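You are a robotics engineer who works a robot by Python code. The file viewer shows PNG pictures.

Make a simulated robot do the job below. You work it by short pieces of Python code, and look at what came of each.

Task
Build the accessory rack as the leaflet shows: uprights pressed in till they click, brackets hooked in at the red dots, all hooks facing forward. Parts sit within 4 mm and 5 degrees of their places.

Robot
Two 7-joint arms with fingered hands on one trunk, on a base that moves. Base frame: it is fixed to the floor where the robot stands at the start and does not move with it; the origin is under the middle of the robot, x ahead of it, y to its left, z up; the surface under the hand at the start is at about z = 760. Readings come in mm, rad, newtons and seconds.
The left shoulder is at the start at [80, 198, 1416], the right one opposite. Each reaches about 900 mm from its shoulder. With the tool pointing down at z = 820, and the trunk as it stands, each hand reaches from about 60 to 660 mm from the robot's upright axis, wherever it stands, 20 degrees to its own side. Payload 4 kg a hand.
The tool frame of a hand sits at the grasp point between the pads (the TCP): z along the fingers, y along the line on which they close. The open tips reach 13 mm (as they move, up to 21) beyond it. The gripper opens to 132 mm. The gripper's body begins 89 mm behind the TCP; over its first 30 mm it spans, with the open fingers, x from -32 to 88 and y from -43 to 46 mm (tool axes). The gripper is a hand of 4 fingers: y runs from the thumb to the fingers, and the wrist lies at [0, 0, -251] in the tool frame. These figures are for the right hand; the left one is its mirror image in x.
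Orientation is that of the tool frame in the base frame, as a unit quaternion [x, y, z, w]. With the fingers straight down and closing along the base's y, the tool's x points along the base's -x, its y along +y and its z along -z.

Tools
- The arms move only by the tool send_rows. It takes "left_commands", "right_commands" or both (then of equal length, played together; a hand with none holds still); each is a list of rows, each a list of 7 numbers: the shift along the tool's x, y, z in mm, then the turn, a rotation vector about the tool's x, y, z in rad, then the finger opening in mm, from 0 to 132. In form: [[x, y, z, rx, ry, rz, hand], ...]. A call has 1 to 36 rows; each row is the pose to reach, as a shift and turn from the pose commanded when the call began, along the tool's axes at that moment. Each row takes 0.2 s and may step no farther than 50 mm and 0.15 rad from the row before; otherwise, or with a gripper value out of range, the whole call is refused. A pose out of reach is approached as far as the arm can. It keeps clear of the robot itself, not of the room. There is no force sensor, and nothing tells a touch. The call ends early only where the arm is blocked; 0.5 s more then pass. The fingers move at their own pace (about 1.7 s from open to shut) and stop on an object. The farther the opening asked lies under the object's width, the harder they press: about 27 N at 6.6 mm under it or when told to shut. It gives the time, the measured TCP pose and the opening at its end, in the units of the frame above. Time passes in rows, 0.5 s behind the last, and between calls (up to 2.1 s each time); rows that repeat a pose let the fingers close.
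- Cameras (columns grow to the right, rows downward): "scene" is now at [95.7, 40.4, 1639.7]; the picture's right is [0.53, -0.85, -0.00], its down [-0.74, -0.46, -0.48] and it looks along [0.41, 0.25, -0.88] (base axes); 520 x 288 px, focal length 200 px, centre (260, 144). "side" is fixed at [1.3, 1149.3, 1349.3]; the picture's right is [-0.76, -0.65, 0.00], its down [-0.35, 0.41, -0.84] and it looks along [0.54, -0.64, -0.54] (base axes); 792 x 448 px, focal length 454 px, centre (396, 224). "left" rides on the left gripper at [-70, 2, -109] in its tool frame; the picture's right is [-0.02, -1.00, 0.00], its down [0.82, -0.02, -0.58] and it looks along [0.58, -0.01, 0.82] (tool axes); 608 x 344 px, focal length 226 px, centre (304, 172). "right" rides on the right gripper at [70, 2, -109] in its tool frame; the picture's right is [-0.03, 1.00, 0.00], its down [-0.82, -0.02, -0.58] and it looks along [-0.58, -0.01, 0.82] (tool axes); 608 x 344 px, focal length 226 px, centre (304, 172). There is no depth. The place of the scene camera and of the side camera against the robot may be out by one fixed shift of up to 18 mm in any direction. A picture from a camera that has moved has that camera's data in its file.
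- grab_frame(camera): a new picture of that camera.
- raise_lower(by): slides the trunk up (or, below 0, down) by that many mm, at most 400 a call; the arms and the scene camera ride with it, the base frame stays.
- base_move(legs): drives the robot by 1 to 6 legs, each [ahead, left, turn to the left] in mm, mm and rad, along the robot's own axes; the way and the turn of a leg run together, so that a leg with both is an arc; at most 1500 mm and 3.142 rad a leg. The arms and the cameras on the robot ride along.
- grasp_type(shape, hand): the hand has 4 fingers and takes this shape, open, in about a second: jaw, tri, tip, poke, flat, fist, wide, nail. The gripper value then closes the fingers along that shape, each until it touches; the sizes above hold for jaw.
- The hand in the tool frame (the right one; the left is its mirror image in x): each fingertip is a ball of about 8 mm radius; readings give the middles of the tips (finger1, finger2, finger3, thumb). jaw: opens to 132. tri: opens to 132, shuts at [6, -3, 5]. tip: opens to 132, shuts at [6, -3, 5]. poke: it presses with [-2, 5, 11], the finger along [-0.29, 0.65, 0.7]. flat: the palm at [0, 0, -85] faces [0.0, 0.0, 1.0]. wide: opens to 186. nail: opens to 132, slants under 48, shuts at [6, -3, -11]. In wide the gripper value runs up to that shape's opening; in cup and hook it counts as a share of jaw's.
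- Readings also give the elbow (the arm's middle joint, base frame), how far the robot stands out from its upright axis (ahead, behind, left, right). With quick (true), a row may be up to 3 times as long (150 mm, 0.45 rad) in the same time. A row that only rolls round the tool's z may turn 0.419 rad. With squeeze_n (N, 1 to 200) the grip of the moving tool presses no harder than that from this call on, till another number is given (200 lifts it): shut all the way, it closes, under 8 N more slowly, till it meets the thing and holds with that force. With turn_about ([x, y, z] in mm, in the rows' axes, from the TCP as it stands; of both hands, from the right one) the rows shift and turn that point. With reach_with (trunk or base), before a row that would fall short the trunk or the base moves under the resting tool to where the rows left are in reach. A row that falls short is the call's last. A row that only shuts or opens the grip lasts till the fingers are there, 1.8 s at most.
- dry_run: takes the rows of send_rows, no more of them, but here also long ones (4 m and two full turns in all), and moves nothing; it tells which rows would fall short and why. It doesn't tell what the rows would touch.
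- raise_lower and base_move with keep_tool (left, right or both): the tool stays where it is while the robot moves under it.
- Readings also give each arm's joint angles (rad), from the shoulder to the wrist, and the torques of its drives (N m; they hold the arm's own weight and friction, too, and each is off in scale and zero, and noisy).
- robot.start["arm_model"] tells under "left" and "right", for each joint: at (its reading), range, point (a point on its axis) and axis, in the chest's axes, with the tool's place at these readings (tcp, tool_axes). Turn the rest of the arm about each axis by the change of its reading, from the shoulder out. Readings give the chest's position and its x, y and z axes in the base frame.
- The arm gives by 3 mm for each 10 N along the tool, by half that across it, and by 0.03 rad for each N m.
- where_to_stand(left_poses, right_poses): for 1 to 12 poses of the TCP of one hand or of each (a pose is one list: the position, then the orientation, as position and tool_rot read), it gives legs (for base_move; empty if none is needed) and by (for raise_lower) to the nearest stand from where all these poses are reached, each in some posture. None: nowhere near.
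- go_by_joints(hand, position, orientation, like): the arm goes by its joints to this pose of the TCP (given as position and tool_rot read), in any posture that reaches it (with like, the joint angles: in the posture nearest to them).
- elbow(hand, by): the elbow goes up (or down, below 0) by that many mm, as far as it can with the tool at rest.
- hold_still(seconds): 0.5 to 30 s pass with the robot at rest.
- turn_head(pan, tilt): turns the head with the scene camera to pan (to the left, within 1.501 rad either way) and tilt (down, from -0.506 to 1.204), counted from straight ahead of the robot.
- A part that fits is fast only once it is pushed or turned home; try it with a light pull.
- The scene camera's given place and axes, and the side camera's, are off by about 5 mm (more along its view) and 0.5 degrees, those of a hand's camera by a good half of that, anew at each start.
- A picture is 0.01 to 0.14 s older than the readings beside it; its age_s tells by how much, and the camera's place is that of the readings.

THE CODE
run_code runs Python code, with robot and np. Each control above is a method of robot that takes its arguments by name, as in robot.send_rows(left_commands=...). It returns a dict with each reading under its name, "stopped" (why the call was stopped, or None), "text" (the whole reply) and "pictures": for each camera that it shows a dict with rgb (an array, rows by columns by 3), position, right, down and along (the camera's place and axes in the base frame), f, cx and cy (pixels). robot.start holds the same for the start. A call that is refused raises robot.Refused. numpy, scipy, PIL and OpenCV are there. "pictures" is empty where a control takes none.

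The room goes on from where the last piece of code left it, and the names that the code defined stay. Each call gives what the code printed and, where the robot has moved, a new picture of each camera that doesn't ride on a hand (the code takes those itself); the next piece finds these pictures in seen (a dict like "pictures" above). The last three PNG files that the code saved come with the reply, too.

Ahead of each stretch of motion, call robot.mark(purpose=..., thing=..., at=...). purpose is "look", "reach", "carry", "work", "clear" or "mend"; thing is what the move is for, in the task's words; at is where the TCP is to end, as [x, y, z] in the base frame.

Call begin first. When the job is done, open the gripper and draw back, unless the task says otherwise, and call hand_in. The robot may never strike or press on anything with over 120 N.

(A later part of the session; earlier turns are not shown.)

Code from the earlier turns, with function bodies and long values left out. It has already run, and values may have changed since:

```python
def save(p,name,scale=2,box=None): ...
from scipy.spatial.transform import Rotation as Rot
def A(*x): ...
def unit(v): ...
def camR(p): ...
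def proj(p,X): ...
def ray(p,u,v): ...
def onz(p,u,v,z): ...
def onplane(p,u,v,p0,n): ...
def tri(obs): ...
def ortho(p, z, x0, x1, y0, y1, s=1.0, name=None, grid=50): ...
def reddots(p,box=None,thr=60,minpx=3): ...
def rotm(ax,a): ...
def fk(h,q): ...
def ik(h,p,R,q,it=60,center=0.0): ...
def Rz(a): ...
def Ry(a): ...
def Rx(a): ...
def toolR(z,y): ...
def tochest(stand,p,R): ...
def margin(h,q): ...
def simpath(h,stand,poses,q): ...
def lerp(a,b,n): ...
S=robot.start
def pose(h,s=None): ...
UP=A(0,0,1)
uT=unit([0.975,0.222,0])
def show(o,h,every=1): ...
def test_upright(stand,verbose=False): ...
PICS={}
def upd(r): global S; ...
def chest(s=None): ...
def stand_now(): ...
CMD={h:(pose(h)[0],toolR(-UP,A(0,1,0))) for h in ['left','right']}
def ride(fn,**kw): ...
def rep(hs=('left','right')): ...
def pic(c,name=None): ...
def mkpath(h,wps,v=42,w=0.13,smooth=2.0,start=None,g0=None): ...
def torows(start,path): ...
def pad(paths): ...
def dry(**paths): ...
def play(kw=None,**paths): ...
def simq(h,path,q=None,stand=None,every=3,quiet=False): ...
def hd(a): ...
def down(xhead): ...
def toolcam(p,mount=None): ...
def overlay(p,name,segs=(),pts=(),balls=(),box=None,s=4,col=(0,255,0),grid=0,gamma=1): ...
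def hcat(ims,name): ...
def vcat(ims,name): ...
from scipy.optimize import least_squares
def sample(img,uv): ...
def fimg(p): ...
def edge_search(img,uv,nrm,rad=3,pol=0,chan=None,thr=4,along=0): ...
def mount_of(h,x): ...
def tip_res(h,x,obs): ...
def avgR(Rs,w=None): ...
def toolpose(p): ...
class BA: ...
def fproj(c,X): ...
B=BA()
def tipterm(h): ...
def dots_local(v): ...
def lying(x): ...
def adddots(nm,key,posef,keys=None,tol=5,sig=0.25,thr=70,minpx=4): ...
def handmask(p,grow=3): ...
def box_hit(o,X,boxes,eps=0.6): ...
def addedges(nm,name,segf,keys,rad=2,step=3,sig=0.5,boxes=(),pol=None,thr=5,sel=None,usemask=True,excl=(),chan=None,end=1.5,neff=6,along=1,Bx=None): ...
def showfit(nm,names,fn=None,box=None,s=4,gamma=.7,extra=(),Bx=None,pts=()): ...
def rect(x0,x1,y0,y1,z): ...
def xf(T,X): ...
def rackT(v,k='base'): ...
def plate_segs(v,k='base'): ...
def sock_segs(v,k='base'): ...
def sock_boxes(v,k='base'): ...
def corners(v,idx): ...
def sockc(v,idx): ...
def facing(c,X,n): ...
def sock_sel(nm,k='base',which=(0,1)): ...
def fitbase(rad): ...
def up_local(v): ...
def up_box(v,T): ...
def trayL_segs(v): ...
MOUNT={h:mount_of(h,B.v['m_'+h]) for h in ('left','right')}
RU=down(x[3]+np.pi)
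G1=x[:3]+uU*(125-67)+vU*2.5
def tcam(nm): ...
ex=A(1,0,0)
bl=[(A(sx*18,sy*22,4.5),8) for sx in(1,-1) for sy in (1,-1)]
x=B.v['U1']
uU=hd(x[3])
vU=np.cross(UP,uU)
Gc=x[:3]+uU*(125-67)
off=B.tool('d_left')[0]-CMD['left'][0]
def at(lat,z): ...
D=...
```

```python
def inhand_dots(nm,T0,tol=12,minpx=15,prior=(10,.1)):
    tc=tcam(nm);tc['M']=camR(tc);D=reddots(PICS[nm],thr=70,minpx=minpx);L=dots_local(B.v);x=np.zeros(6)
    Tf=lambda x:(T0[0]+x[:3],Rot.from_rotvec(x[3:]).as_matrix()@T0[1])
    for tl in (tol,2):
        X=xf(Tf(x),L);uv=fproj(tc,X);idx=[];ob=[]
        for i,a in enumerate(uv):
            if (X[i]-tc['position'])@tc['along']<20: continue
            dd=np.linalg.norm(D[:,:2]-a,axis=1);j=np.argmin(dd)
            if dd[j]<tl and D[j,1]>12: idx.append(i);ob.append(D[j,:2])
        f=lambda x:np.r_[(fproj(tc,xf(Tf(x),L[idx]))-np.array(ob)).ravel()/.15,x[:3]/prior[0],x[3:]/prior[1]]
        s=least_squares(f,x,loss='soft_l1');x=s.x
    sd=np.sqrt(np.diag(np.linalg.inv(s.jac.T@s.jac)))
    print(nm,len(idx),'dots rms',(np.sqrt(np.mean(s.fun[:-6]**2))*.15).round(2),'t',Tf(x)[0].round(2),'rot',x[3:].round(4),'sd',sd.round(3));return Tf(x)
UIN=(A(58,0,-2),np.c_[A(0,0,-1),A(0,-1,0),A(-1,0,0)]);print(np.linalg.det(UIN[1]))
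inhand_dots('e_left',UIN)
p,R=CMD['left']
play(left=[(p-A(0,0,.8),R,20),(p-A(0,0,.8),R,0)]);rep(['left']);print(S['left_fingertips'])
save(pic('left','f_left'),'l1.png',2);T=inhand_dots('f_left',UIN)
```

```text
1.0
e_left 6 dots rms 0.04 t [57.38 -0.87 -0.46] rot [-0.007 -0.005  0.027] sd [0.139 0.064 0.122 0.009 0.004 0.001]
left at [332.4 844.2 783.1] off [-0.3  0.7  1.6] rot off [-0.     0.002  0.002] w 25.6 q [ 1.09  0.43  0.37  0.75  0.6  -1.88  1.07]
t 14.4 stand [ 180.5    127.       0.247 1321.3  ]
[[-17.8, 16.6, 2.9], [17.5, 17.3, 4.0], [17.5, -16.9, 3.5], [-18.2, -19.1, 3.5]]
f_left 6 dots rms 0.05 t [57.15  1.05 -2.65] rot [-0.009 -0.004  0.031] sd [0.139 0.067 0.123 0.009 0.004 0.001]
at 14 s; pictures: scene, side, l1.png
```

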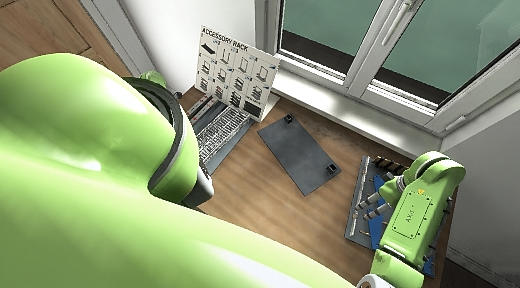

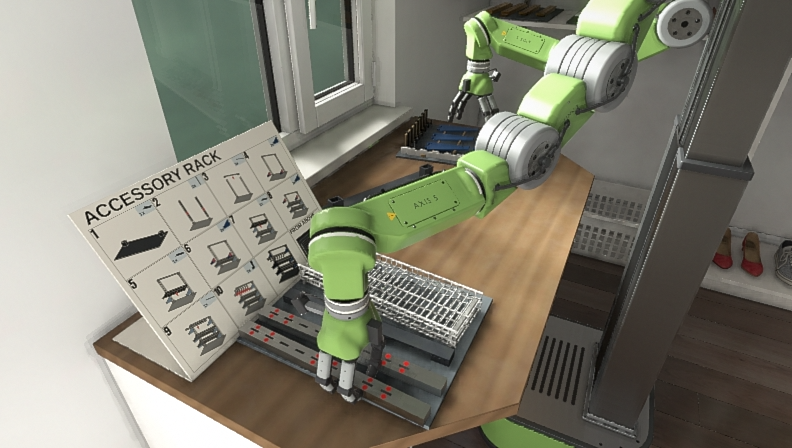

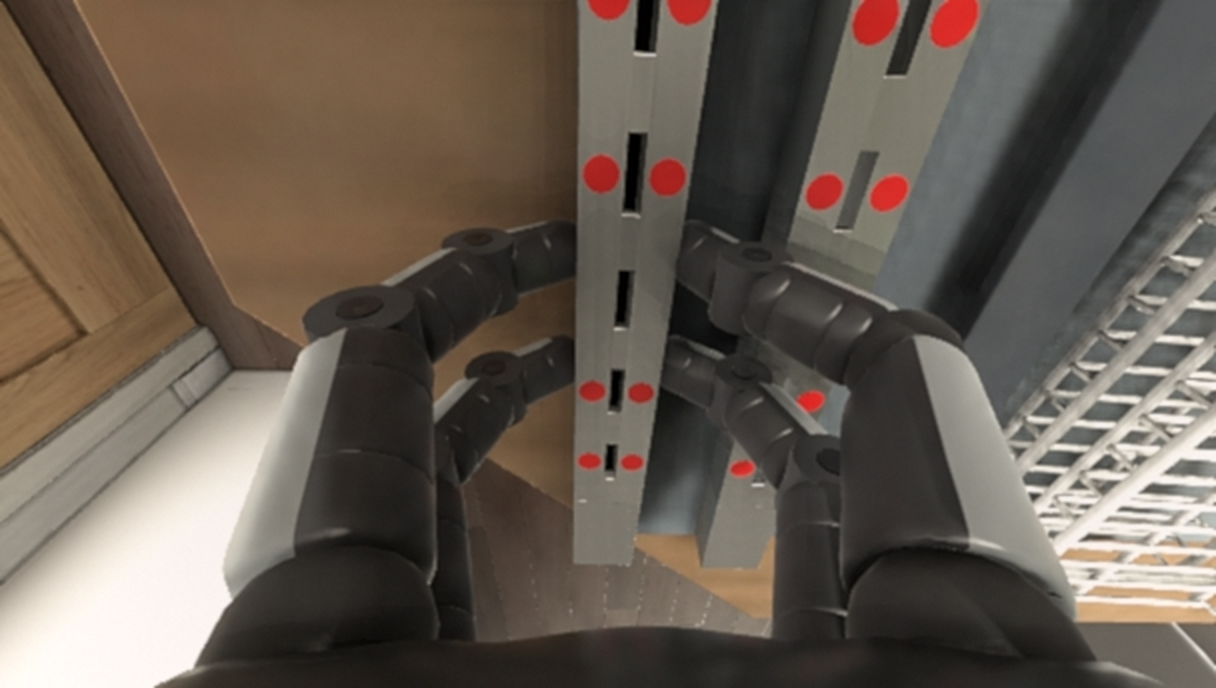

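```python
UIN1=T
def tmul(a,b): return a[0]+a[1]@b[0],a[1]@b[1]
def tinv(a): return -a[1].T@a[0],a[1].T
def shoulder(h,stand=None):
    x,y,a,z=stand or stand_now();return A(x,y,z)+Rz(a)@A(78.8,197.3 if h=='left' else -197.6,0)
def pitched(psi,th): return Rz(psi)@Ry(-th)@down(np.pi)   # left hand, camera on the far/upper side
def wristpose(h,r,phi,z,R):
    s=shoulder(h);w=A(s[0],s[1],z)+r*hd(phi);return w+251*R[:,2]
def upright_at(side,h,dx=0,dy=0,v=None):
    v=v or B.v;sp=v['sock'][0]
    return tmul(rackT(v),(A(-8+dx,side*sp+dy,h+v['udim'][2]),Rz(np.pi)))
Tend=tmul(upright_at(-1,31+20),tinv(UIN1));print(Tend[0])
d=np.radians
ph=-0.27
R3=pitched(ph,d(32));R4=pitched(ph,d(72))
wps=[dict(p=CMD['left'][0]+A(0,0,25),v=14),dict(p=[338,825,865],v=30),dict(p=[400,640,900],R=pitched(.15,d(10))),
 dict(p=wristpose('left',265,ph,1115,R3),R=R3),dict(p=wristpose('left',235,ph,1015,R4),R=R4,w=.11),dict(p=Tend[0],R=Tend[1],v=25,w=.1)]
pl=mkpath('left',wps)
o=simq('left',pl,every=1)
for p,R,g in pl[::2]:
    Tu=tmul((p,R),UIN1);print(p.round(0),xf(Tu,[(-8,0,-67),(-8,0,283)]).round(0).tolist())
dry(left=pl);
```

```text
[667.872 210.84  944.288]
0 [ 1.08  0.43  0.37  0.74  0.6  -1.88  1.07] 0.0 0.0 m 0.71
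1 [ 1.08  0.42  0.4   0.76  0.62 -1.93  1.09] 0.0 0.0 m 0.73
2 [ 1.08  0.38  0.47  0.8   0.67 -2.01  1.14] 0.0 0.0 m 0.76
3 [ 1.07  0.31  0.56  0.84  0.73 -2.13  1.21] 0.0 0.0 m 0.73
4 [ 1.06  0.21  0.68  0.91  0.82 -2.25  1.3 ] 0.0 0.0 m 0.61
5 [ 1.03  0.05  0.81  1.01  0.9  -2.34  1.38] 0.0 0.0 m 0.53
6 [ 0.99 -0.12  0.92  1.12  0.97 -2.39  1.45] 0.0 0.0 m 0.47
7 [ 0.95 -0.28  1.01  1.23  1.03 -2.42  1.51] 0.0 0.0 m 0.44
8 [ 0.9  -0.43  1.07  1.34  1.06 -2.43  1.56] 0.0 0.0 m 0.44
9 [ 0.83 -0.56  1.1   1.45  1.08 -2.41  1.6 ] 0.0 0.0 m 0.46
10 [ 0.75 -0.66  1.1   1.55  1.07 -2.36  1.62] 0.0 0.0 m 0.49
11 [ 0.65 -0.74  1.08  1.64  1.05 -2.3   1.64] 0.0 0.0 m 0.42
12 [ 0.54 -0.8   1.05  1.73  1.01 -2.22  1.67] 0.0 0.0 m 0.36
13 [ 0.41 -0.84  1.02  1.79  0.96 -2.14  1.7 ] 0.0 0.0 m 0.32
14 [ 0.26 -0.86  0.99  1.84  0.9  -2.05  1.75] 0.0 0.0 m 0.3
15 [ 0.1  -0.86  0.96  1.87  0.83 -1.96  1.81] 0.0 0.0 m 0.29
16 [-0.06 -0.84  0.93  1.87  0.75 -1.88  1.88] 0.0 0.0 m 0.31
17 [-0.21 -0.81  0.91  1.86  0.68 -1.82  1.95] 0.0 0.0 m 0.34
18 [-0.35 -0.76  0.9   1.82  0.61 -1.76  2.01] 0.0 0.0 m 0.4
19 [-0.46 -0.7   0.88  1.78  0.54 -1.69  2.05] 0.0 0.0 m 0.46
20 [-0.51 -0.67  0.84  1.78  0.47 -1.58  2.04] 0.0 0.0 m 0.49
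21 [-0.52 -0.67  0.77  1.82  0.4  -1.41  1.97] 0.0 0.0 m 0.48
22 [-0.52 -0.67  0.71  1.84  0.34 -1.23  1.91] 0.0 0.0 m 0.49
23 [-0.52 -0.66  0.65  1.85  0.28 -1.04  1.85] 0.0 0.0 m 0.49
24 [-0.52 -0.64  0.59  1.85  0.22 -0.85  1.8 ] 0.0 0.0 m 0.51
25 [-0.52 -0.61  0.53  1.82  0.17 -0.66  1.74] 0.0 0.0 m 0.54
26 [-0.52 -0.59  0.48  1.8   0.08 -0.48  1.73] 0.0 0.0 m 0.56
27 [-0.54 -0.56  0.41  1.77 -0.13 -0.3   1.86] 0.0 0.0 m 0.59
28 [-0.57 -0.45  0.19  1.84 -0.64 -0.18  2.32] 0.0 0.0 m 0.64
29 [-0.58 -0.16 -0.36  2.09 -1.29 -0.16  2.97] 4.5 0.002 m 0.03
30 [-0.59 -0.16 -0.36  2.1  -1.29 -0.16  2.97] 15.5 0.008 m 0.03
[333. 844. 785.] [[211.0, 819.0, 780.0], [554.0, 886.0, 781.0]]
[334. 840. 815.] [[212.0, 816.0, 809.0], [555.0, 883.0, 811.0]]
[342. 814. 862.] [[220.0, 790.0, 855.0], [564.0, 856.0, 860.0]]
[366. 742. 881.] [[244.0, 722.0, 865.0], [588.0, 778.0, 894.0]]
[392. 664. 895.] [[271.0, 648.0, 871.0], [614.0, 692.0, 925.0]]
[424. 588. 900.] [[305.0, 579.0, 867.0], [645.0, 602.0, 946.0]]
[460. 512. 901.] [[343.0, 513.0, 859.0], [677.0, 510.0, 962.0]]
[496. 437. 901.] [[382.0, 446.0, 851.0], [707.0, 418.0, 978.0]]
[531. 361. 901.] [[423.0, 378.0, 844.0], [735.0, 327.0, 993.0]]
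[567. 285. 902.] [[464.0, 310.0, 837.0], [760.0, 236.0, 1008.0]]
[599. 231. 906.] [[506.0, 260.0, 828.0], [776.0, 175.0, 1034.0]]
[622. 223. 916.] [[547.0, 247.0, 820.0], [768.0, 175.0, 1082.0]]
[645. 217. 928.] [[592.0, 235.0, 816.0], [752.0, 179.0, 1123.0]]
[664. 212. 937.] [[635.0, 222.0, 817.0], [729.0, 187.0, 1152.0]]
[667. 211. 942.] [[660.0, 213.0, 818.0], [693.0, 202.0, 1166.0]]
[668. 211. 944.] [[673.0, 209.0, 820.0], [673.0, 209.0, 1170.0]]
dry 31 rows: every row is in reach
left fingertips at the last pose, as now bent (base frame): [[674.0, 226.0, 963.0], [675.0, 226.0, 927.0], [668.0, 193.0, 928.0], [668.0, 193.0, 964.0]]
at 14 s; pictures: scene, side
```

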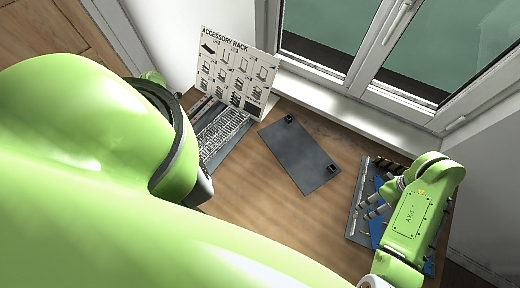

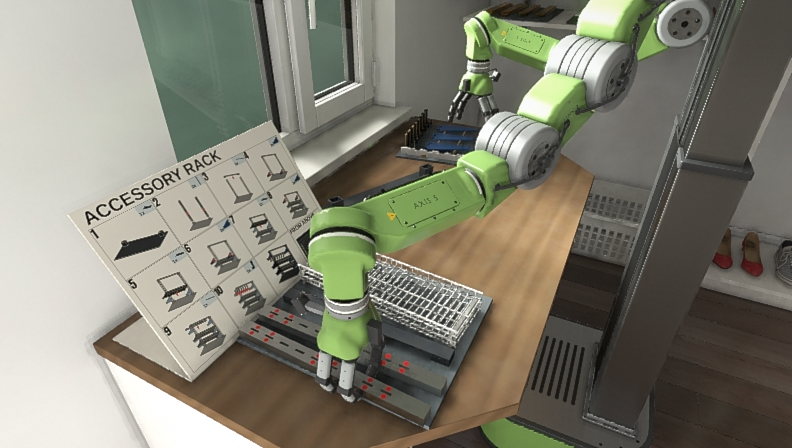

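```python
pl2=pl+mkpath('left',[dict(p=Tend[0]-A(0,0,55),v=20)],start=Tend,smooth=1)
dry(left=pl2)
pl3=pl+[(Tend[0]+A(3,3,-20),Rz(.03)@Tend[1],0),(Tend[0]+A(-3,-3,-20),Rz(-.03)@Tend[1],0),(Tend[0]+A(0,0,-60),Tend[1],0)]
dry(left=pl3)
for q0 in ([-0.6,-0.3,0.0,1.85,0.3,0.5,1.4],[-0.6,-0.16,-0.36,2.1,0.3,0.6,1.4]):
    for dz in (0,-55):
        q,e,_=ik('left',*tochest(stand_now(),Tend[0]+A(0,0,dz),Tend[1]),q0);print(q.round(2),round(e,1),fk('left',q)[2][3].round(0))
```

```text
dry 35 rows: left hand would fall short: row 32, 33, 34, 35 (row 32: joint 7 at its end (1 is at the shoulder); short by 9.0 mm and 0.017 rad; another posture of the arm reaches the last pose; with reach_with the robot looks for a place from which the rows are in reach)
left fingertips at the last pose, as now bent (base frame): [[674.0, 226.0, 908.0], [674.0, 226.0, 872.0], [668.0, 193.0, 873.0], [668.0, 193.0, 909.0]]
dry 34 rows: left hand would fall short: row 32, 33, 34 (row 32: joint 7 at its end (1 is at the shoulder); short by 20.0 mm and 0.035 rad; another posture of the arm reaches the last pose; with reach_with the robot looks for a place from which the rows are in reach)
left fingertips at the last pose, as now bent (base frame): [[674.0, 226.0, 903.0], [674.0, 226.0, 867.0], [668.0, 193.0, 868.0], [668.0, 193.0, 904.0]]
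[-0.59 -0.51  0.34  1.67  1.08  0.18  0.43] 0.0 [  16.  240. -318.]
[-0.59 -0.28 -0.04  1.68  0.55  0.29  0.93] 0.0 [  25.  234. -332.]
[-0.59 -0.13 -0.42  2.08  1.31  0.17  0.21] 0.0 [  15.  241. -329.]
[-0.59 -0.09 -0.42  1.87  0.54  0.29  0.93] 0.0 [  25.  233. -331.]
at 14 s; pictures: scene, side
```

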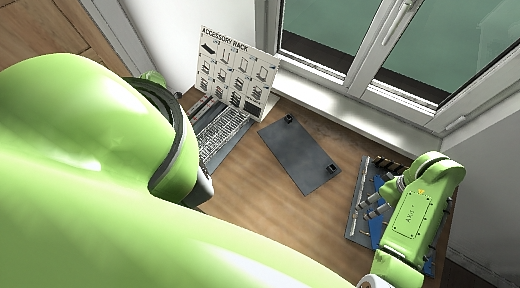

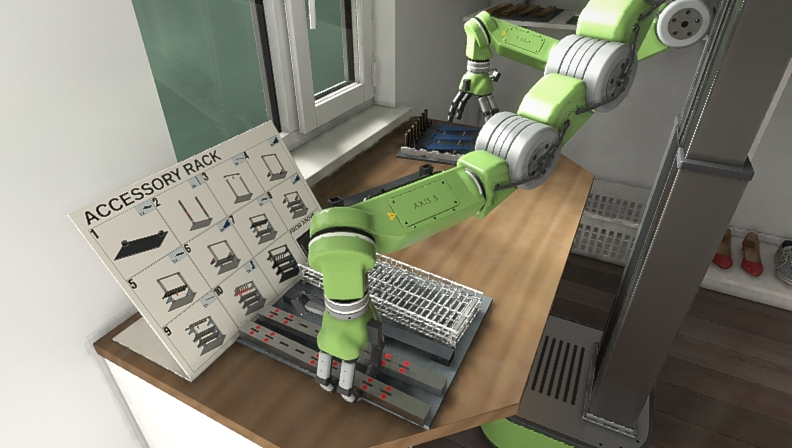

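```python
def fkw(h,q,stand=None):
    x,y,a,z=stand or stand_now();C=Rz(a);p,R,pts,ax=fk(h,q);o=A(x,y,z);return C@p+o,C@R,pts@C.T+o
Tend=tmul(upright_at(-1,31+30),tinv(UIN1))
qe,e,_=ik('left',*tochest(stand_now(),*Tend),[-0.59,-0.3,0.0,1.85,1.1,0.2,0.4]);print(qe.round(2))
wps=[dict(p=CMD['left'][0]+A(0,0,25),v=14),dict(p=[338,825,865],v=30),dict(p=[440,560,905],R=pitched(.1,d(15)))]
pl=mkpath('left',wps);qs=simq('left',pl,quiet=True)[-1][0];print(qs.round(2))
for t in np.linspace(0,1,11):
    p,R,pts=fkw('left',qs+(qe-qs)*t);Tu=tmul((p,R),UIN1);print(round(t,1),p.round(0),xf(Tu,[(-8,0,-67),(-8,0,283)]).round(0).tolist(),'elbow',pts[3].round(0))
```

```text
[-0.59 -0.42  0.15  1.82  1.44  0.17  0.08]
[ 0.67 -0.73  1.09  1.65  1.03 -2.29  1.66]
0.0 [440. 560. 905.] [[322.0, 551.0, 867.0], [659.0, 574.0, 959.0]] elbow [ 197.  322. 1052.]
0.1 [514. 511. 902.] [[406.0, 519.0, 840.0], [716.0, 493.0, 1001.0]] elbow [ 192.  320. 1043.]
0.2 [573. 456. 910.] [[483.0, 474.0, 827.0], [747.0, 417.0, 1049.0]] elbow [ 185.  319. 1035.]
0.3 [619. 400. 924.] [[548.0, 423.0, 824.0], [756.0, 352.0, 1097.0]] elbow [ 178.  319. 1027.]
0.4 [650. 349. 943.] [[601.0, 370.0, 831.0], [751.0, 302.0, 1140.0]] elbow [ 171.  321. 1020.]
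0.5 [670. 304. 962.] [[640.0, 321.0, 842.0], [736.0, 266.0, 1174.0]] elbow [ 163.  324. 1014.]
0.6 [681. 269. 977.] [[667.0, 280.0, 854.0], [719.0, 242.0, 1198.0]] elbow [ 156.  329. 1009.]
0.7 [685. 243. 985.] [[682.0, 248.0, 861.0], [702.0, 227.0, 1210.0]] elbow [ 149.  336. 1005.]
0.8 [684. 226. 985.] [[688.0, 226.0, 861.0], [688.0, 219.0, 1211.0]] elbow [ 143.  344. 1001.]
0.9 [678. 216. 975.] [[685.0, 214.0, 851.0], [678.0, 214.0, 1201.0]] elbow [138. 353. 999.]
1.0 [668. 211. 954.] [[673.0, 209.0, 830.0], [673.0, 209.0, 1180.0]] elbow [135. 364. 997.]
at 14 s; pictures: none, as the robot has not moved
```

```python
robot.mark(purpose='carry',thing='upright',at=[668,211,895])
play(left=pl);rep(['left'])
pic('left','g_left');T=inhand_dots('g_left',UIN1)
def byjoints(h,T,like=None):
    kw=dict(hand=h,position=[float(x) for x in T[0]],orientation=[float(x) for x in Rot.from_matrix(T[1]).as_quat()])
    if like is not None: kw['like']=[float(x) for x in like]
    r=upd(robot.go_by_joints(**kw));CMD[h]=(T[0].copy(),T[1].copy());return r
if np.linalg.norm(T[0]-UIN1[0])<5:
    UIN1=T;Tend=tmul(upright_at(-1,31+30),tinv(UIN1))
    r=byjoints('left',Tend,qe);print(r['text'][:200]);rep()
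save(pic('left','h_left'),'l.png',2);save(pic('right','h_right'),'r.png',2);pic('side','h_side');
```

```text
STOPPED: stopped in row 13 (right hand): the arm was blocked; the commanded pose is now the measured one
time_s: 17.7
left_position: [438.8, 563.1, 909.5]
left_tool_rot: [-0.049, 0.991, 0.01, 0.123]
left_gripper_width: 25.5
left_shape: jaw
left_fingertips: [[-17.8, 16.6, 2.9], [17.5, 17.3, 4.0], [17.5, -16.9, 3.5], [-18.2, -19.1, 3.5]]
left_joint angles: [0.668, -0.744, 1.14, 1.621, 1.035, -2.321, 1.674]
left_joint torques: [-1.14, 2.81, 12.34, 7.38, 0.45, 0.53, -0.14]
left_elbow: [200.5, 324.6, 1052.2]
right_position: [641.5, 32.9, 881.2]
right_tool_rot: [-0.642, 0.767, -0.001, -0.002]
right_gripper_width: 132.0
right_shape: jaw
right_fingertips: [[18.1, 74.0, 4.8], [-18.3, 73.7, 4.9], [-18.2, -73.9, 4.7], [18.1, -74.4, 5.0]]
right_joint angles: [0.017, -0.684, 1.487, 1.002, 2.316, 2.274, -0.419]
right_joint torques: [0.5, 6.7, 11.83, 6.67, 0.09, 0.01, -0.02]
right_elbow: [344.2, -36.2, 1096.4]
left joints allow a turn about the tool's z of: [5.061, 0.0]
trunk travel left (down, up): [-728.0, 112.0]
robot x, y, heading: [179.2, 124.8, 0.244]
stands out: [512.0, 275.0, 425.0, 293.0]
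chest position: [180.2, 125.8, 1319.4]
chest axes: [[0.9697, 0.2441, -0.0012], [-0.2441, 0.9697, -0.0004], [0.0011, 0.0007, 1.0]]
head pan, tilt: [0.555, 1.068]
stopped in row 13 (right hand): the arm was blocked; the commanded pose is now the measured one
left at [438.8 563.1 909.5] off [-1.2  3.1  4.5] rot off [ 0.006  0.015 -0.   ] w 25.5 q [ 0.67 -0.74  1.14  1.62  1.03 -2.32  1.67]
t 17.7 stand [ 180.2    125.8      0.247 1319.4  ]
g_left 6 dots rms 0.05 t [57.03  0.68 -3.14] rot [ 0.005  0.017 -0.006] sd [0.13  0.068 0.117 0.009 0.004 0.001]
Traceback (most recent call last):
  File "code27", line 11, in <module>
    r=byjoints('left',Tend,qe);print(r['text'][:200]);rep()
  File "code27", line 8, in byjoints
    r=upd(robot.go_by_joints(**kw));CMD[h]=(T[0].copy(),T[1].copy());return r
          ~~~~~~~~~~~~~~~~~~^^^^^^
Refused: it found no way there; nothing moved
at 18 s; pictures: scene, side
```

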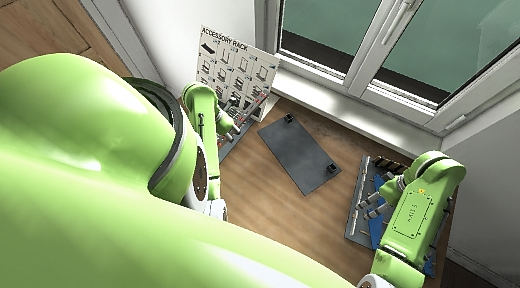

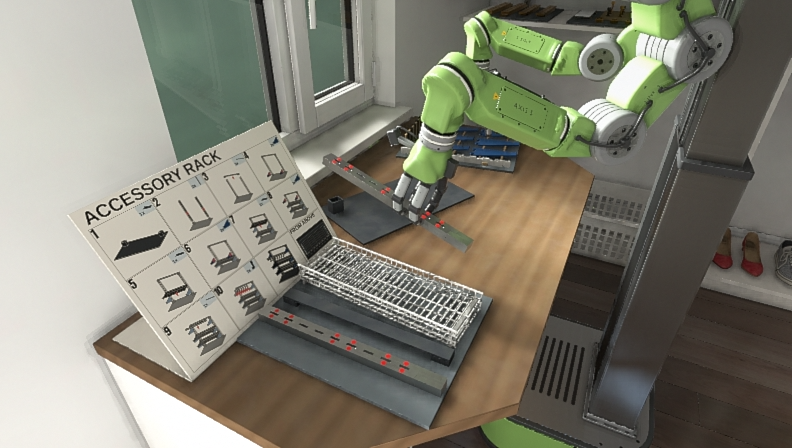

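```python
print(len(pl))
for h in CMD: CMD[h]=pose(h)
p,R=CMD['left']
for nm,(dp,dR) in {'none':(A(0,0,0),np.eye(3)),'+x':(A(30,0,0),np.eye(3)),'-x':(A(-30,0,0),np.eye(3)),'-y':(A(0,-30,0),np.eye(3)),'+z':(A(0,0,30),np.eye(3)),'roll+':(A(0,0,0),Rz(.3)),'roll-':(A(0,0,0),Rz(-.3))}.items():
    r=robot.dry_run(left_commands=torows(CMD['left'],[(p+dp,R@dR,0)]));print(nm,r['text'][:400])
r=robot.dry_run(right_commands=[[0,0,0,0,0,0,132]]);print(r['text'])
print(CMD['left'][0]+A(S['left_fingertips'])@R.T)
for h in ['left','right']:
    print(h,fk(h,S[h+'_joint angles'])[2].round(0).tolist())
pic('side','g_side');overlay(B.cam('g_side'),'o1.png',box=(400,0,792,260),s=3.4,gamma=.8);save(pic('right','g_right'),'r.png',2);save(PICS['g_left'],'l.png',2)
```

```text
13
none every row is in reach
left fingertips at the last pose, as now bent (base frame): [[456.0, 581.0, 911.0], [421.0, 579.0, 901.0], [424.0, 545.0, 900.0], [459.0, 548.0, 909.0]]
+x every row is in reach
left fingertips at the last pose, as now bent (base frame): [[486.0, 581.0, 911.0], [451.0, 579.0, 901.0], [454.0, 545.0, 901.0], [489.0, 548.0, 910.0]]
-x every row is in reach
left fingertips at the last pose, as now bent (base frame): [[426.0, 581.0, 910.0], [391.0, 579.0, 900.0], [395.0, 545.0, 900.0], [429.0, 548.0, 909.0]]
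-y every row is in reach
left fingertips at the last pose, as now bent (base frame): [[456.0, 551.0, 911.0], [421.0, 549.0, 901.0], [425.0, 515.0, 900.0], [459.0, 518.0, 909.0]]
+z every row is in reach
left fingertips at the last pose, as now bent (base frame): [[455.0, 581.0, 941.0], [421.0, 579.0, 931.0], [424.0, 545.0, 930.0], [459.0, 547.0, 939.0]]
roll+ every row is in reach
left fingertips at the last pose, as now bent (base frame): [[460.0, 576.0, 912.0], [426.0, 584.0, 902.0], [420.0, 551.0, 899.0], [454.0, 542.0, 908.0]]
roll- every row is in reach
left fingertips at the last pose, as now bent (base frame): [[450.0, 585.0, 909.0], [418.0, 572.0, 900.0], [431.0, 541.0, 902.0], [463.0, 554.0, 911.0]]
every row is in reach
right fingertips at the last pose, as now bent (base frame): [[565.0, 26.0, 878.0], [571.0, 61.0, 878.0], [717.0, 35.0, 878.0], [710.0, 0.0, 878.0]]
[[455.027 581.395 911.175]
 [421.162 578.784 901.472]
 [424.447 544.739 901.691]
 [459.114 545.93  910.414]]
left [[79.0, 197.0, 100.0], [79.0, 197.0, 0.0], [-10.0, 127.0, -123.0], [67.0, 187.0, -264.0], [148.0, 252.0, -255.0], [295.0, 368.0, -165.0], [312.0, 366.0, -233.0]]
right [[79.0, -198.0, 100.0], [79.0, -198.0, 0.0], [-27.0, -196.0, -130.0], [119.0, -199.0, -221.0], [222.0, -200.0, -233.0], [424.0, -204.0, -185.0], [424.0, -204.0, -255.0]]
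at 18 s; pictures: scene, side, o1.png, r.png, l.png
```

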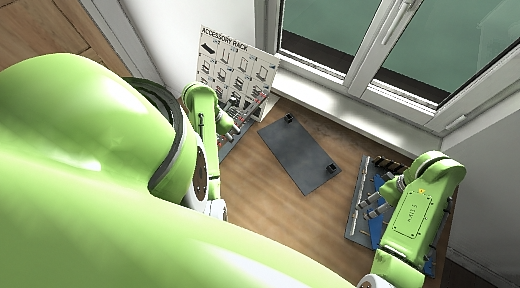

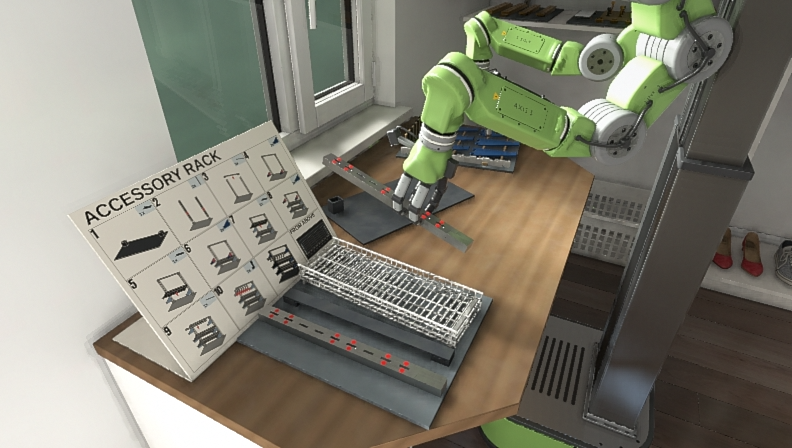

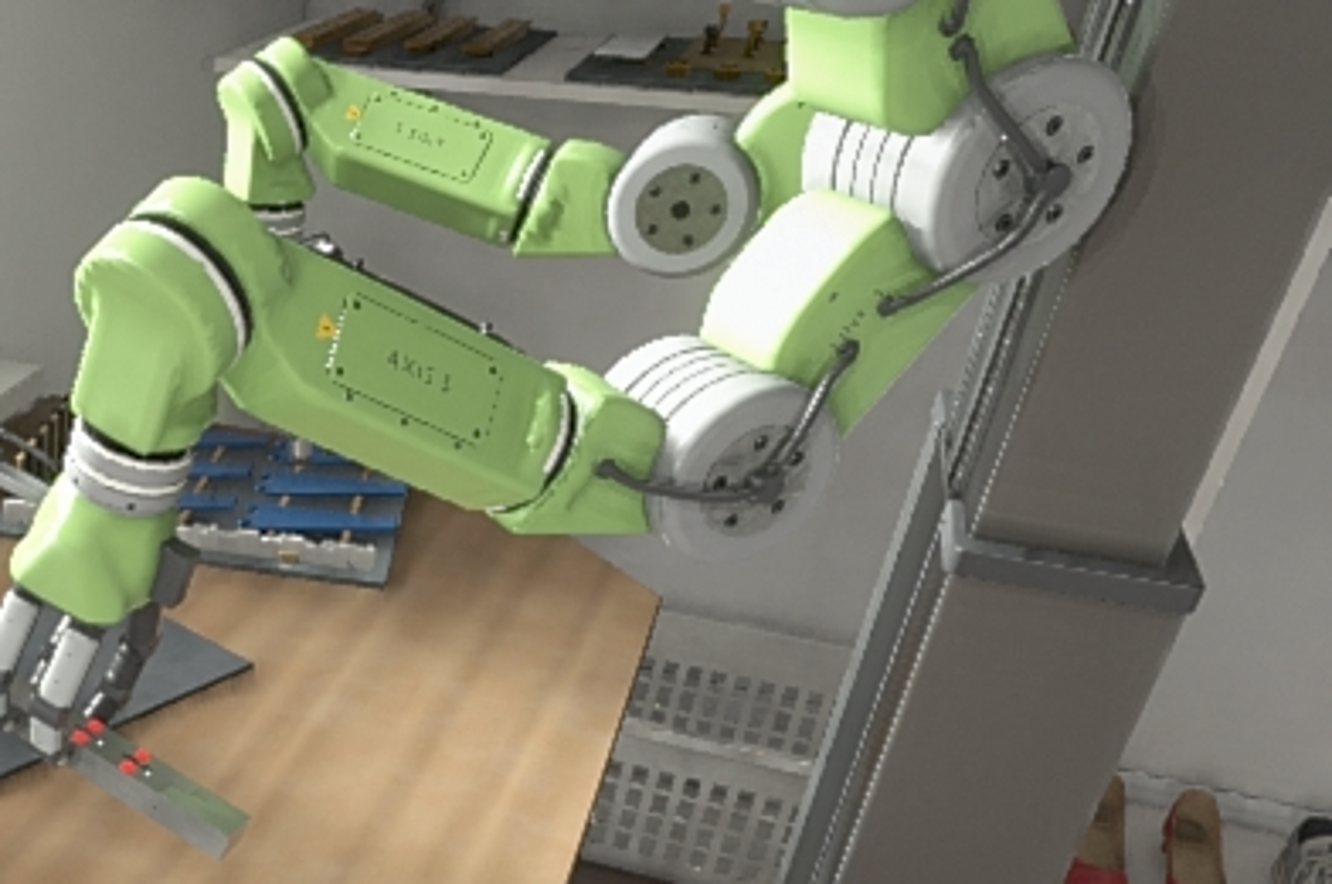

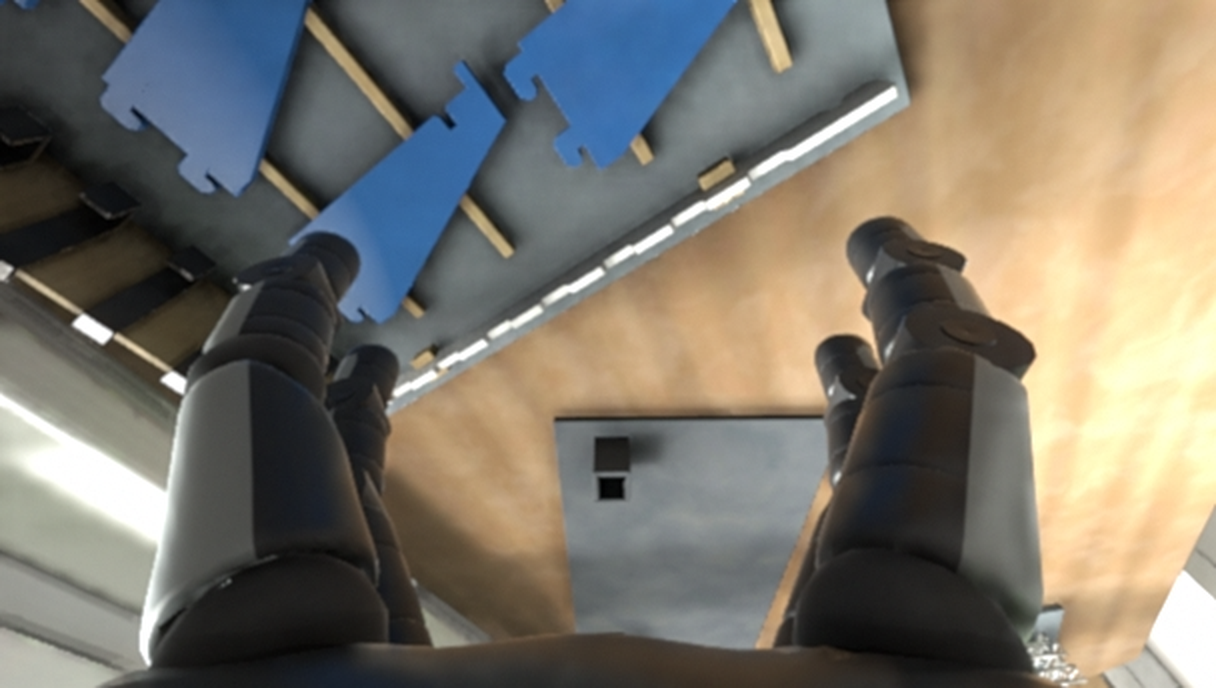

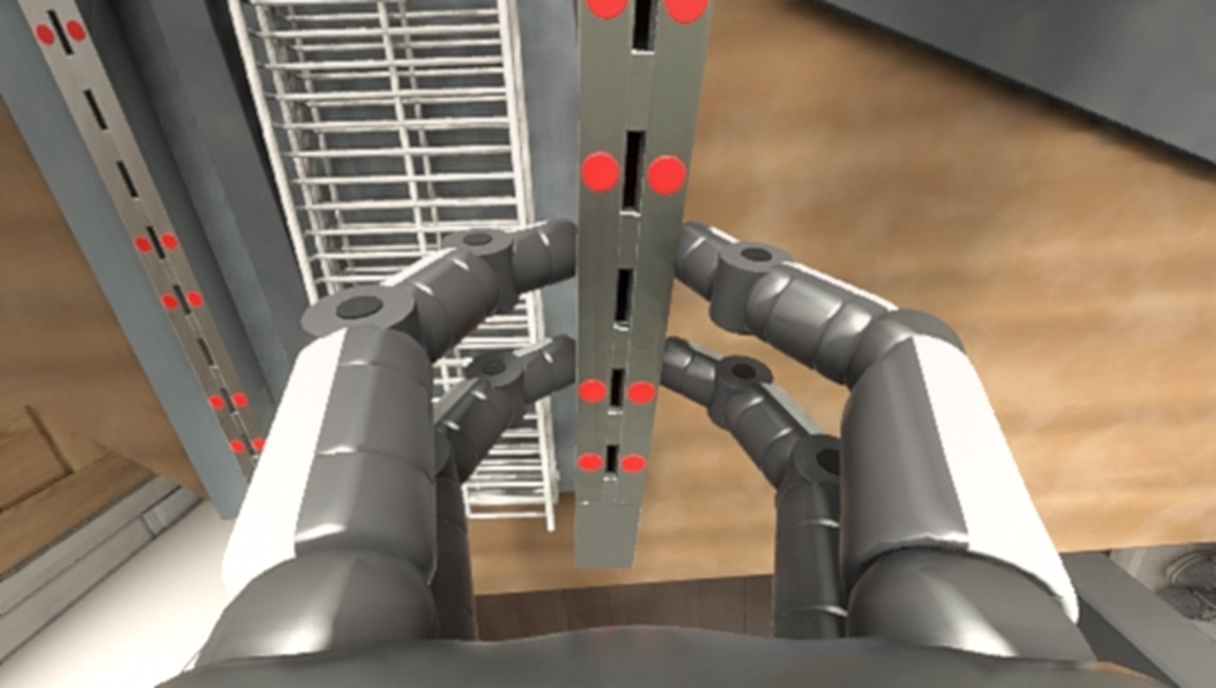

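```python
def colgap(h,q):
    p,R,pts,ax=fk(h,q);a=ax[2];e1=unit(np.cross(a,UP));best=1e9
    th=np.linspace(0,2*np.pi,24,endpoint=False)
    for c in (pts[2],pts[3]):
        X=np.concatenate([c+s*a+62*(np.outer(np.cos(th),e1)+np.outer(np.sin(th),UP)) for s in np.linspace(-55,55,12)])
        dx=np.maximum(X[:,0]+55,-175-X[:,0]);dy=abs(X[:,1])-120
        dd=np.where((dx>0)&(dy>0),np.hypot(dx,dy),np.maximum(dx,dy));best=min(best,dd.min())
    return best
print('now',[round(colgap(h,S[h+'_joint angles']),1) for h in('left','right')],'start',[round(colgap(h,robot.start[h+'_joint angles']),1) for h in('left','right')])
def show(o,h,every=1):
    for i,(q,ep,er) in enumerate(o):
        if i%every==0 or i==len(o)-1: print(i,q.round(2),'err',round(ep,1),round(er,3),'m',margin(h,q).min().round(2),'col',round(colgap(h,q)))
R3=pitched(-0.02,d(32))
pl=mkpath('left',[dict(p=wristpose('left',385,0.42,1118,R3),R=R3,v=35)])
o=simq('left',pl,every=1);qs=o[-1][0]
for p,R,g in pl: print(p.round(0),xf(tmul((p,R),UIN1),[(-8,0,-67),(-8,0,283)]).round(0).tolist())
for t in np.linspace(0,1,11):
    q=qs+(qe-qs)*t;p,R,pts=fkw('left',q);Tu=tmul((p,R),UIN1);print(round(t,1),p.round(0),xf(Tu,[(-8,0,-67),(-8,0,283)]).round(0).tolist(),'col',round(colgap('left',q)))
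dry(left=pl);
```

```text
now [np.float64(-13.4), np.float64(20.1)] start [np.float64(-16.2), np.float64(82.7)]
0 [ 0.65 -0.73  1.13  1.61  1.03 -2.3   1.68] err 0.0 0.0 m 0.42 col -14
1 [ 0.59 -0.7   1.11  1.6   1.01 -2.25  1.7 ] err 0.0 0.0 m 0.46 col -10
2 [ 0.51 -0.64  1.08  1.57  0.97 -2.19  1.71] err 0.0 0.0 m 0.51 col -6
3 [ 0.44 -0.59  1.05  1.55  0.94 -2.12  1.72] err 0.0 0.0 m 0.56 col 0
4 [ 0.38 -0.52  1.02  1.51  0.9  -2.04  1.73] err 0.0 0.0 m 0.63 col 8
5 [ 0.32 -0.46  0.98  1.47  0.87 -1.96  1.73] err 0.0 0.0 m 0.68 col 16
6 [ 0.27 -0.39  0.94  1.43  0.83 -1.89  1.72] err 0.0 0.0 m 0.72 col 25
7 [ 0.22 -0.31  0.9   1.38  0.79 -1.8   1.7 ] err 0.0 0.0 m 0.76 col 34
8 [ 0.18 -0.26  0.87  1.34  0.77 -1.74  1.69] err 0.0 0.0 m 0.79 col 41
9 [ 0.17 -0.24  0.85  1.32  0.76 -1.72  1.69] err 0.0 0.0 m 0.8 col 44
[447. 561. 909.] [[328.0, 552.0, 874.0], [667.0, 575.0, 959.0]]
[470. 554. 909.] [[352.0, 547.0, 870.0], [689.0, 566.0, 964.0]]
[502. 545. 908.] [[385.0, 540.0, 865.0], [718.0, 554.0, 972.0]]
[533. 536. 908.] [[419.0, 532.0, 860.0], [747.0, 542.0, 980.0]]
[567. 527. 907.] [[454.0, 525.0, 855.0], [778.0, 529.0, 988.0]]
[598. 518. 907.] [[488.0, 517.0, 850.0], [806.0, 516.0, 996.0]]
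[630. 509. 906.] [[522.0, 510.0, 845.0], [834.0, 504.0, 1003.0]]
[662. 500. 906.] [[556.0, 502.0, 840.0], [862.0, 492.0, 1011.0]]
[685. 493. 905.] [[581.0, 497.0, 837.0], [882.0, 483.0, 1016.0]]
[693. 491. 905.] [[590.0, 495.0, 836.0], [889.0, 480.0, 1018.0]]
0.0 [693. 491. 905.] [[590.0, 495.0, 836.0], [889.0, 480.0, 1018.0]] col 44
0.1 [722. 426. 907.] [[632.0, 441.0, 823.0], [895.0, 394.0, 1050.0]] col 38
0.2 [740. 365. 916.] [[667.0, 385.0, 818.0], [884.0, 323.0, 1085.0]] col 34
0.3 [748. 312. 930.] [[692.0, 332.0, 820.0], [860.0, 268.0, 1120.0]] col 35
0.4 [748. 268. 945.] [[709.0, 285.0, 828.0], [830.0, 229.0, 1151.0]] col 40
0.5 [741. 235. 959.] [[718.0, 246.0, 838.0], [797.0, 204.0, 1176.0]] col 48
0.6 [731. 212. 971.] [[720.0, 218.0, 847.0], [764.0, 192.0, 1193.0]] col 57
0.7 [718. 200. 977.] [[716.0, 201.0, 853.0], [735.0, 189.0, 1202.0]] col 65
0.8 [703. 196. 977.] [[707.0, 194.0, 852.0], [710.0, 192.0, 1202.0]] col 72
0.9 [686. 200. 968.] [[692.0, 197.0, 844.0], [691.0, 199.0, 1194.0]] col 78
1.0 [668. 210. 952.] [[671.0, 208.0, 828.0], [677.0, 208.0, 1178.0]] col 84
dry 10 rows: every row is in reach
left fingertips at the last pose, as now bent (base frame): [[710.0, 507.0, 914.0], [681.0, 509.0, 893.0], [680.0, 475.0, 893.0], [710.0, 473.0, 913.0]]
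at 18 s; pictures: scene, side
```

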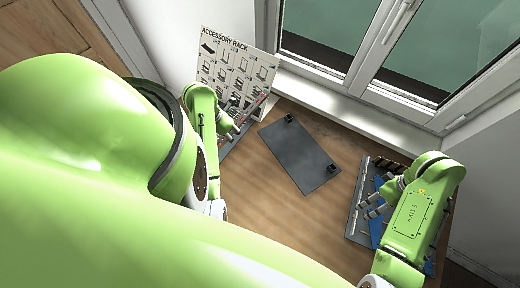

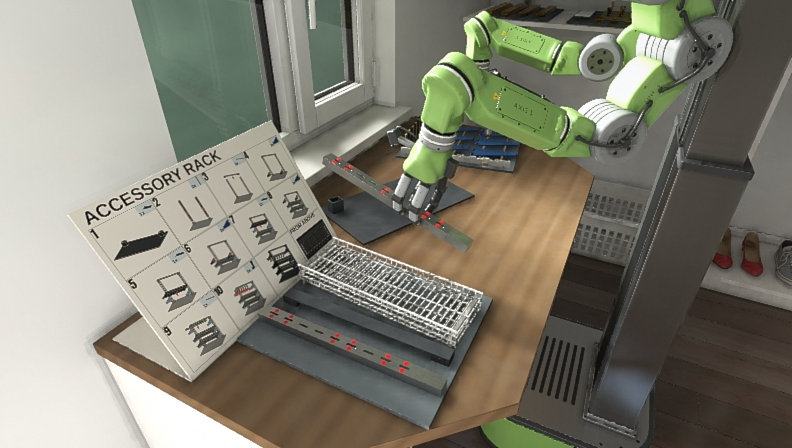

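```python
pic('scene','g_scene')
overlay(B.cam('g_scene'),'o1.png',box=(180,0,480,260),s=4.5,grid=20,gamma=1.1)
overlay(B.cam('start_side'),'o2.png',box=(220,0,540,220),s=4.5,grid=20);
```

```text
at 18 s; pictures: o1.png, o2.png
```

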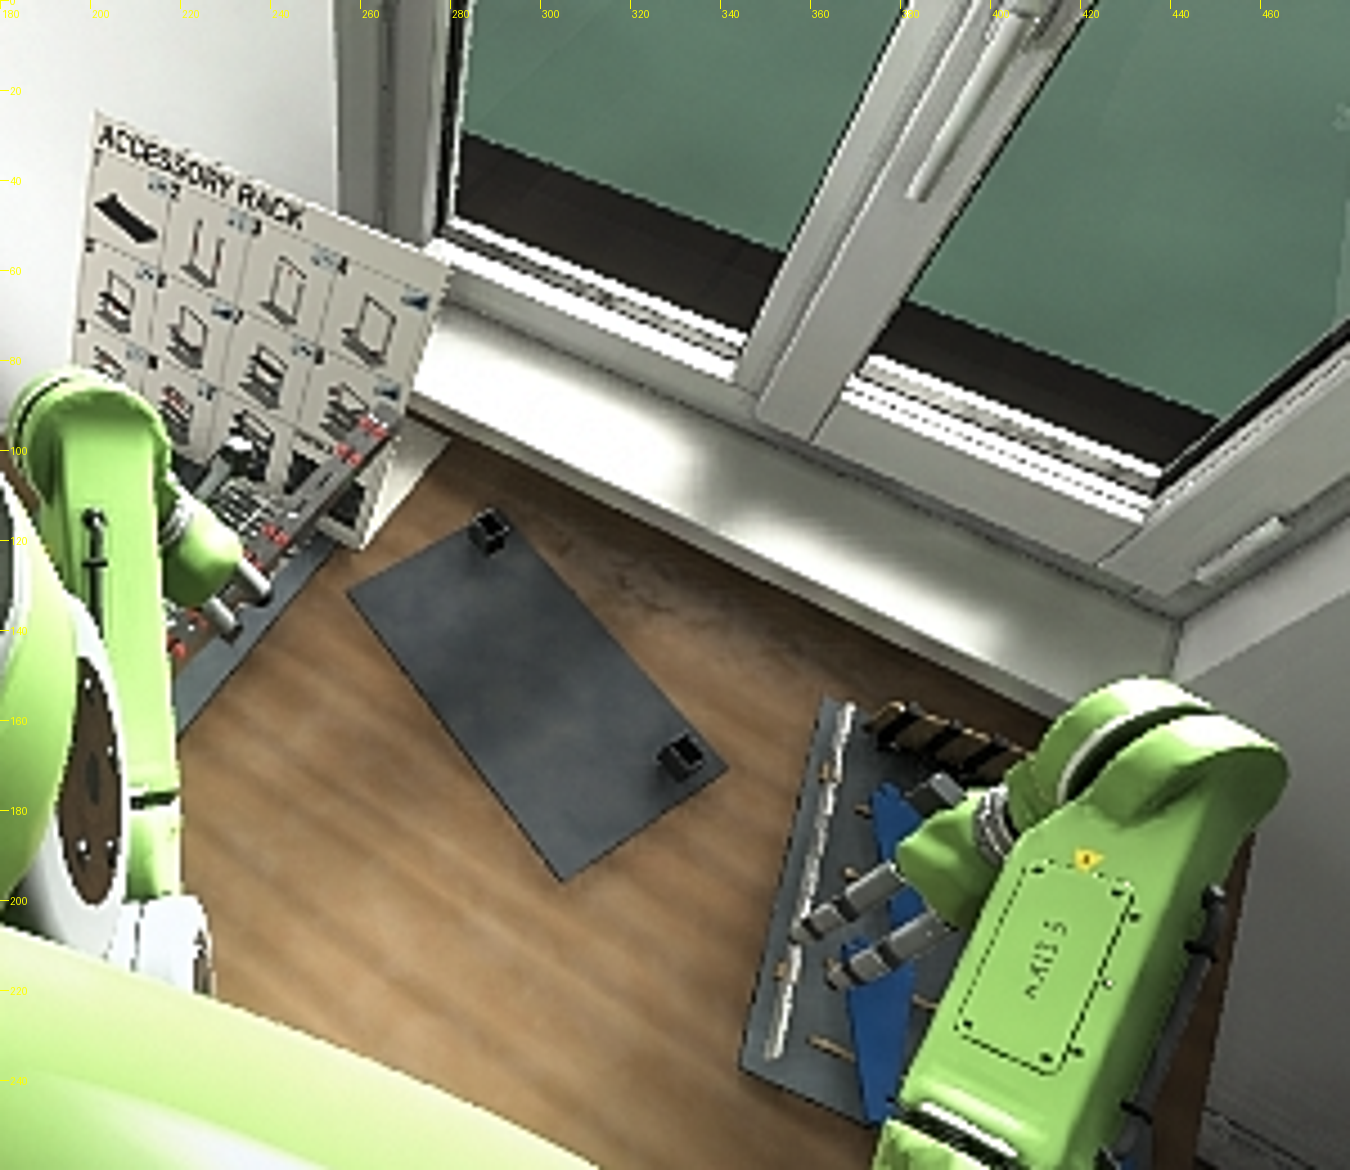

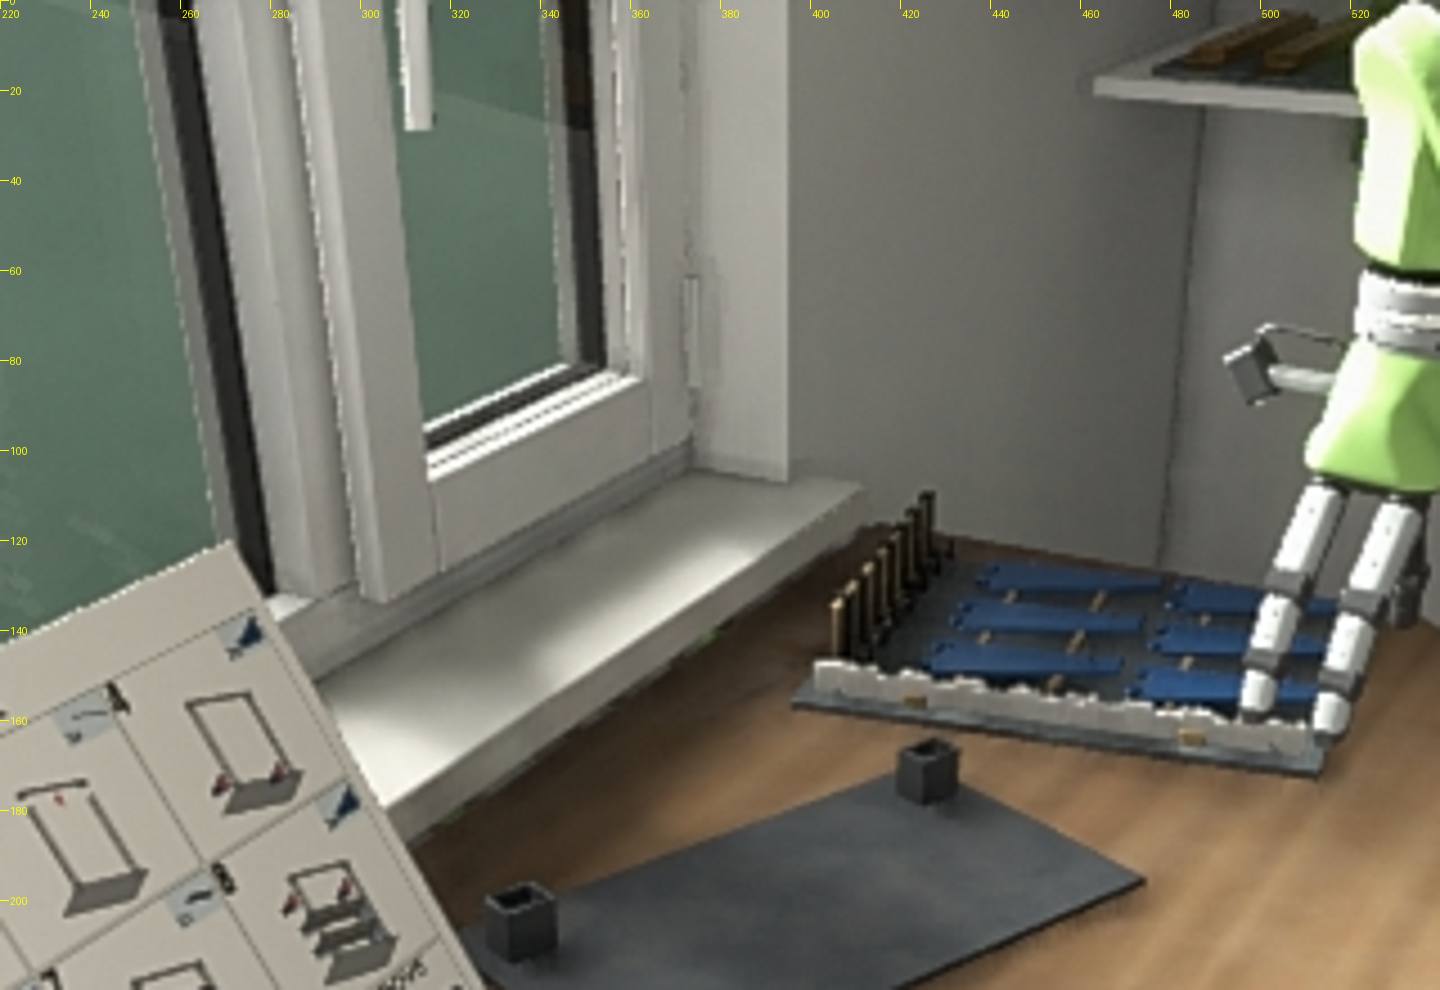

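```python
cs=B.cam('start_side');cg=B.cam('g_scene');c0=B.cam('start_scene')
for nm,a,b in [('handle end',(313,28),(384.5,44)),('sash corner',(306,133.5),(352,94)),('recess corner',(374,104),(442,138)),('leaflet top right',(271.5,120),(280.5,58)),('leaflet top left',(67.5,215),(201,25.5)),('sash right',(365,101),(424,126))]:
    X,e=tri([(cs,*a),(cg,*b)]);print(nm,X.round(0),e,'along uT',round(X@uT))
X,e=tri([(cs,411.5,107.5),(c0,150+1110/5,20+430/5)]);print('sill front right',X.round(0),e,round(X@uT))
```

```text
handle end [ 954.  333. 1144.] [4.06, 4.06] along uT 1004
sash corner [1006.  354.  856.] [0.71, 0.71] along uT 1060
recess corner [1095.  -34.  831.] [0.4, 0.4] along uT 1060
leaflet top right [ 786.  613. 1020.] [0.85, 0.85] along uT 902
leaflet top left [ 703. 1028. 1009.] [2.54, 2.54] along uT 913
sash right [1055.   52.  870.] [1.14, 1.14] along uT 1040
sill front right [973. -99. 827.] [0.74, 0.74] 927
at 18 s; pictures: none, as the robot has not moved
```

```python
R3=pitched(-0.05,d(35))
pl=mkpath('left',[dict(p=wristpose('left',355,0.33,1118,R3),R=R3,v=35)])
robot.mark(purpose='carry',thing='upright',at=[668,211,895])
r=play(left=pl);rep();print([colgap(h,S[h+'_joint angles']) for h in CMD])
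if not r['stopped']:
    r=byjoints('left',Tend,qe);print(r['text']);rep()
    save(pic('left','h_left'),'l.png',2);save(pic('right','h_right'),'r.png',2);pic('side','h_side');
```

```text
left at [691.5 445.1 913.2] off [3.4 0.9 0.8] rot off [ 0.    -0.007  0.002] w 25.2 q [ 0.08 -0.36  0.92  1.42  0.72 -1.67  1.72]
right at [642.   32.6 881.9] off [ 0.5 -0.3  0.7] rot off [ 0.001 -0.002  0.   ] w 132.0 q [ 0.02 -0.69  1.5   1.    2.31  2.29 -0.43]
t 20.2 stand [ 182.3    126.5      0.247 1315.2  ]
[np.float64(21.275674878314465), np.float64(20.0413126064677)]
Traceback (most recent call last):
  File "code32", line 7, in <module>
    r=byjoints('left',Tend,qe);print(r['text']);rep()
  File "code27", line 8, in byjoints
    r=upd(robot.go_by_joints(**kw));CMD[h]=(T[0].copy(),T[1].copy());return r
          ~~~~~~~~~~~~~~~~~~^^^^^^
Refused: it found no way there; nothing moved
at 20 s; pictures: scene, side
```

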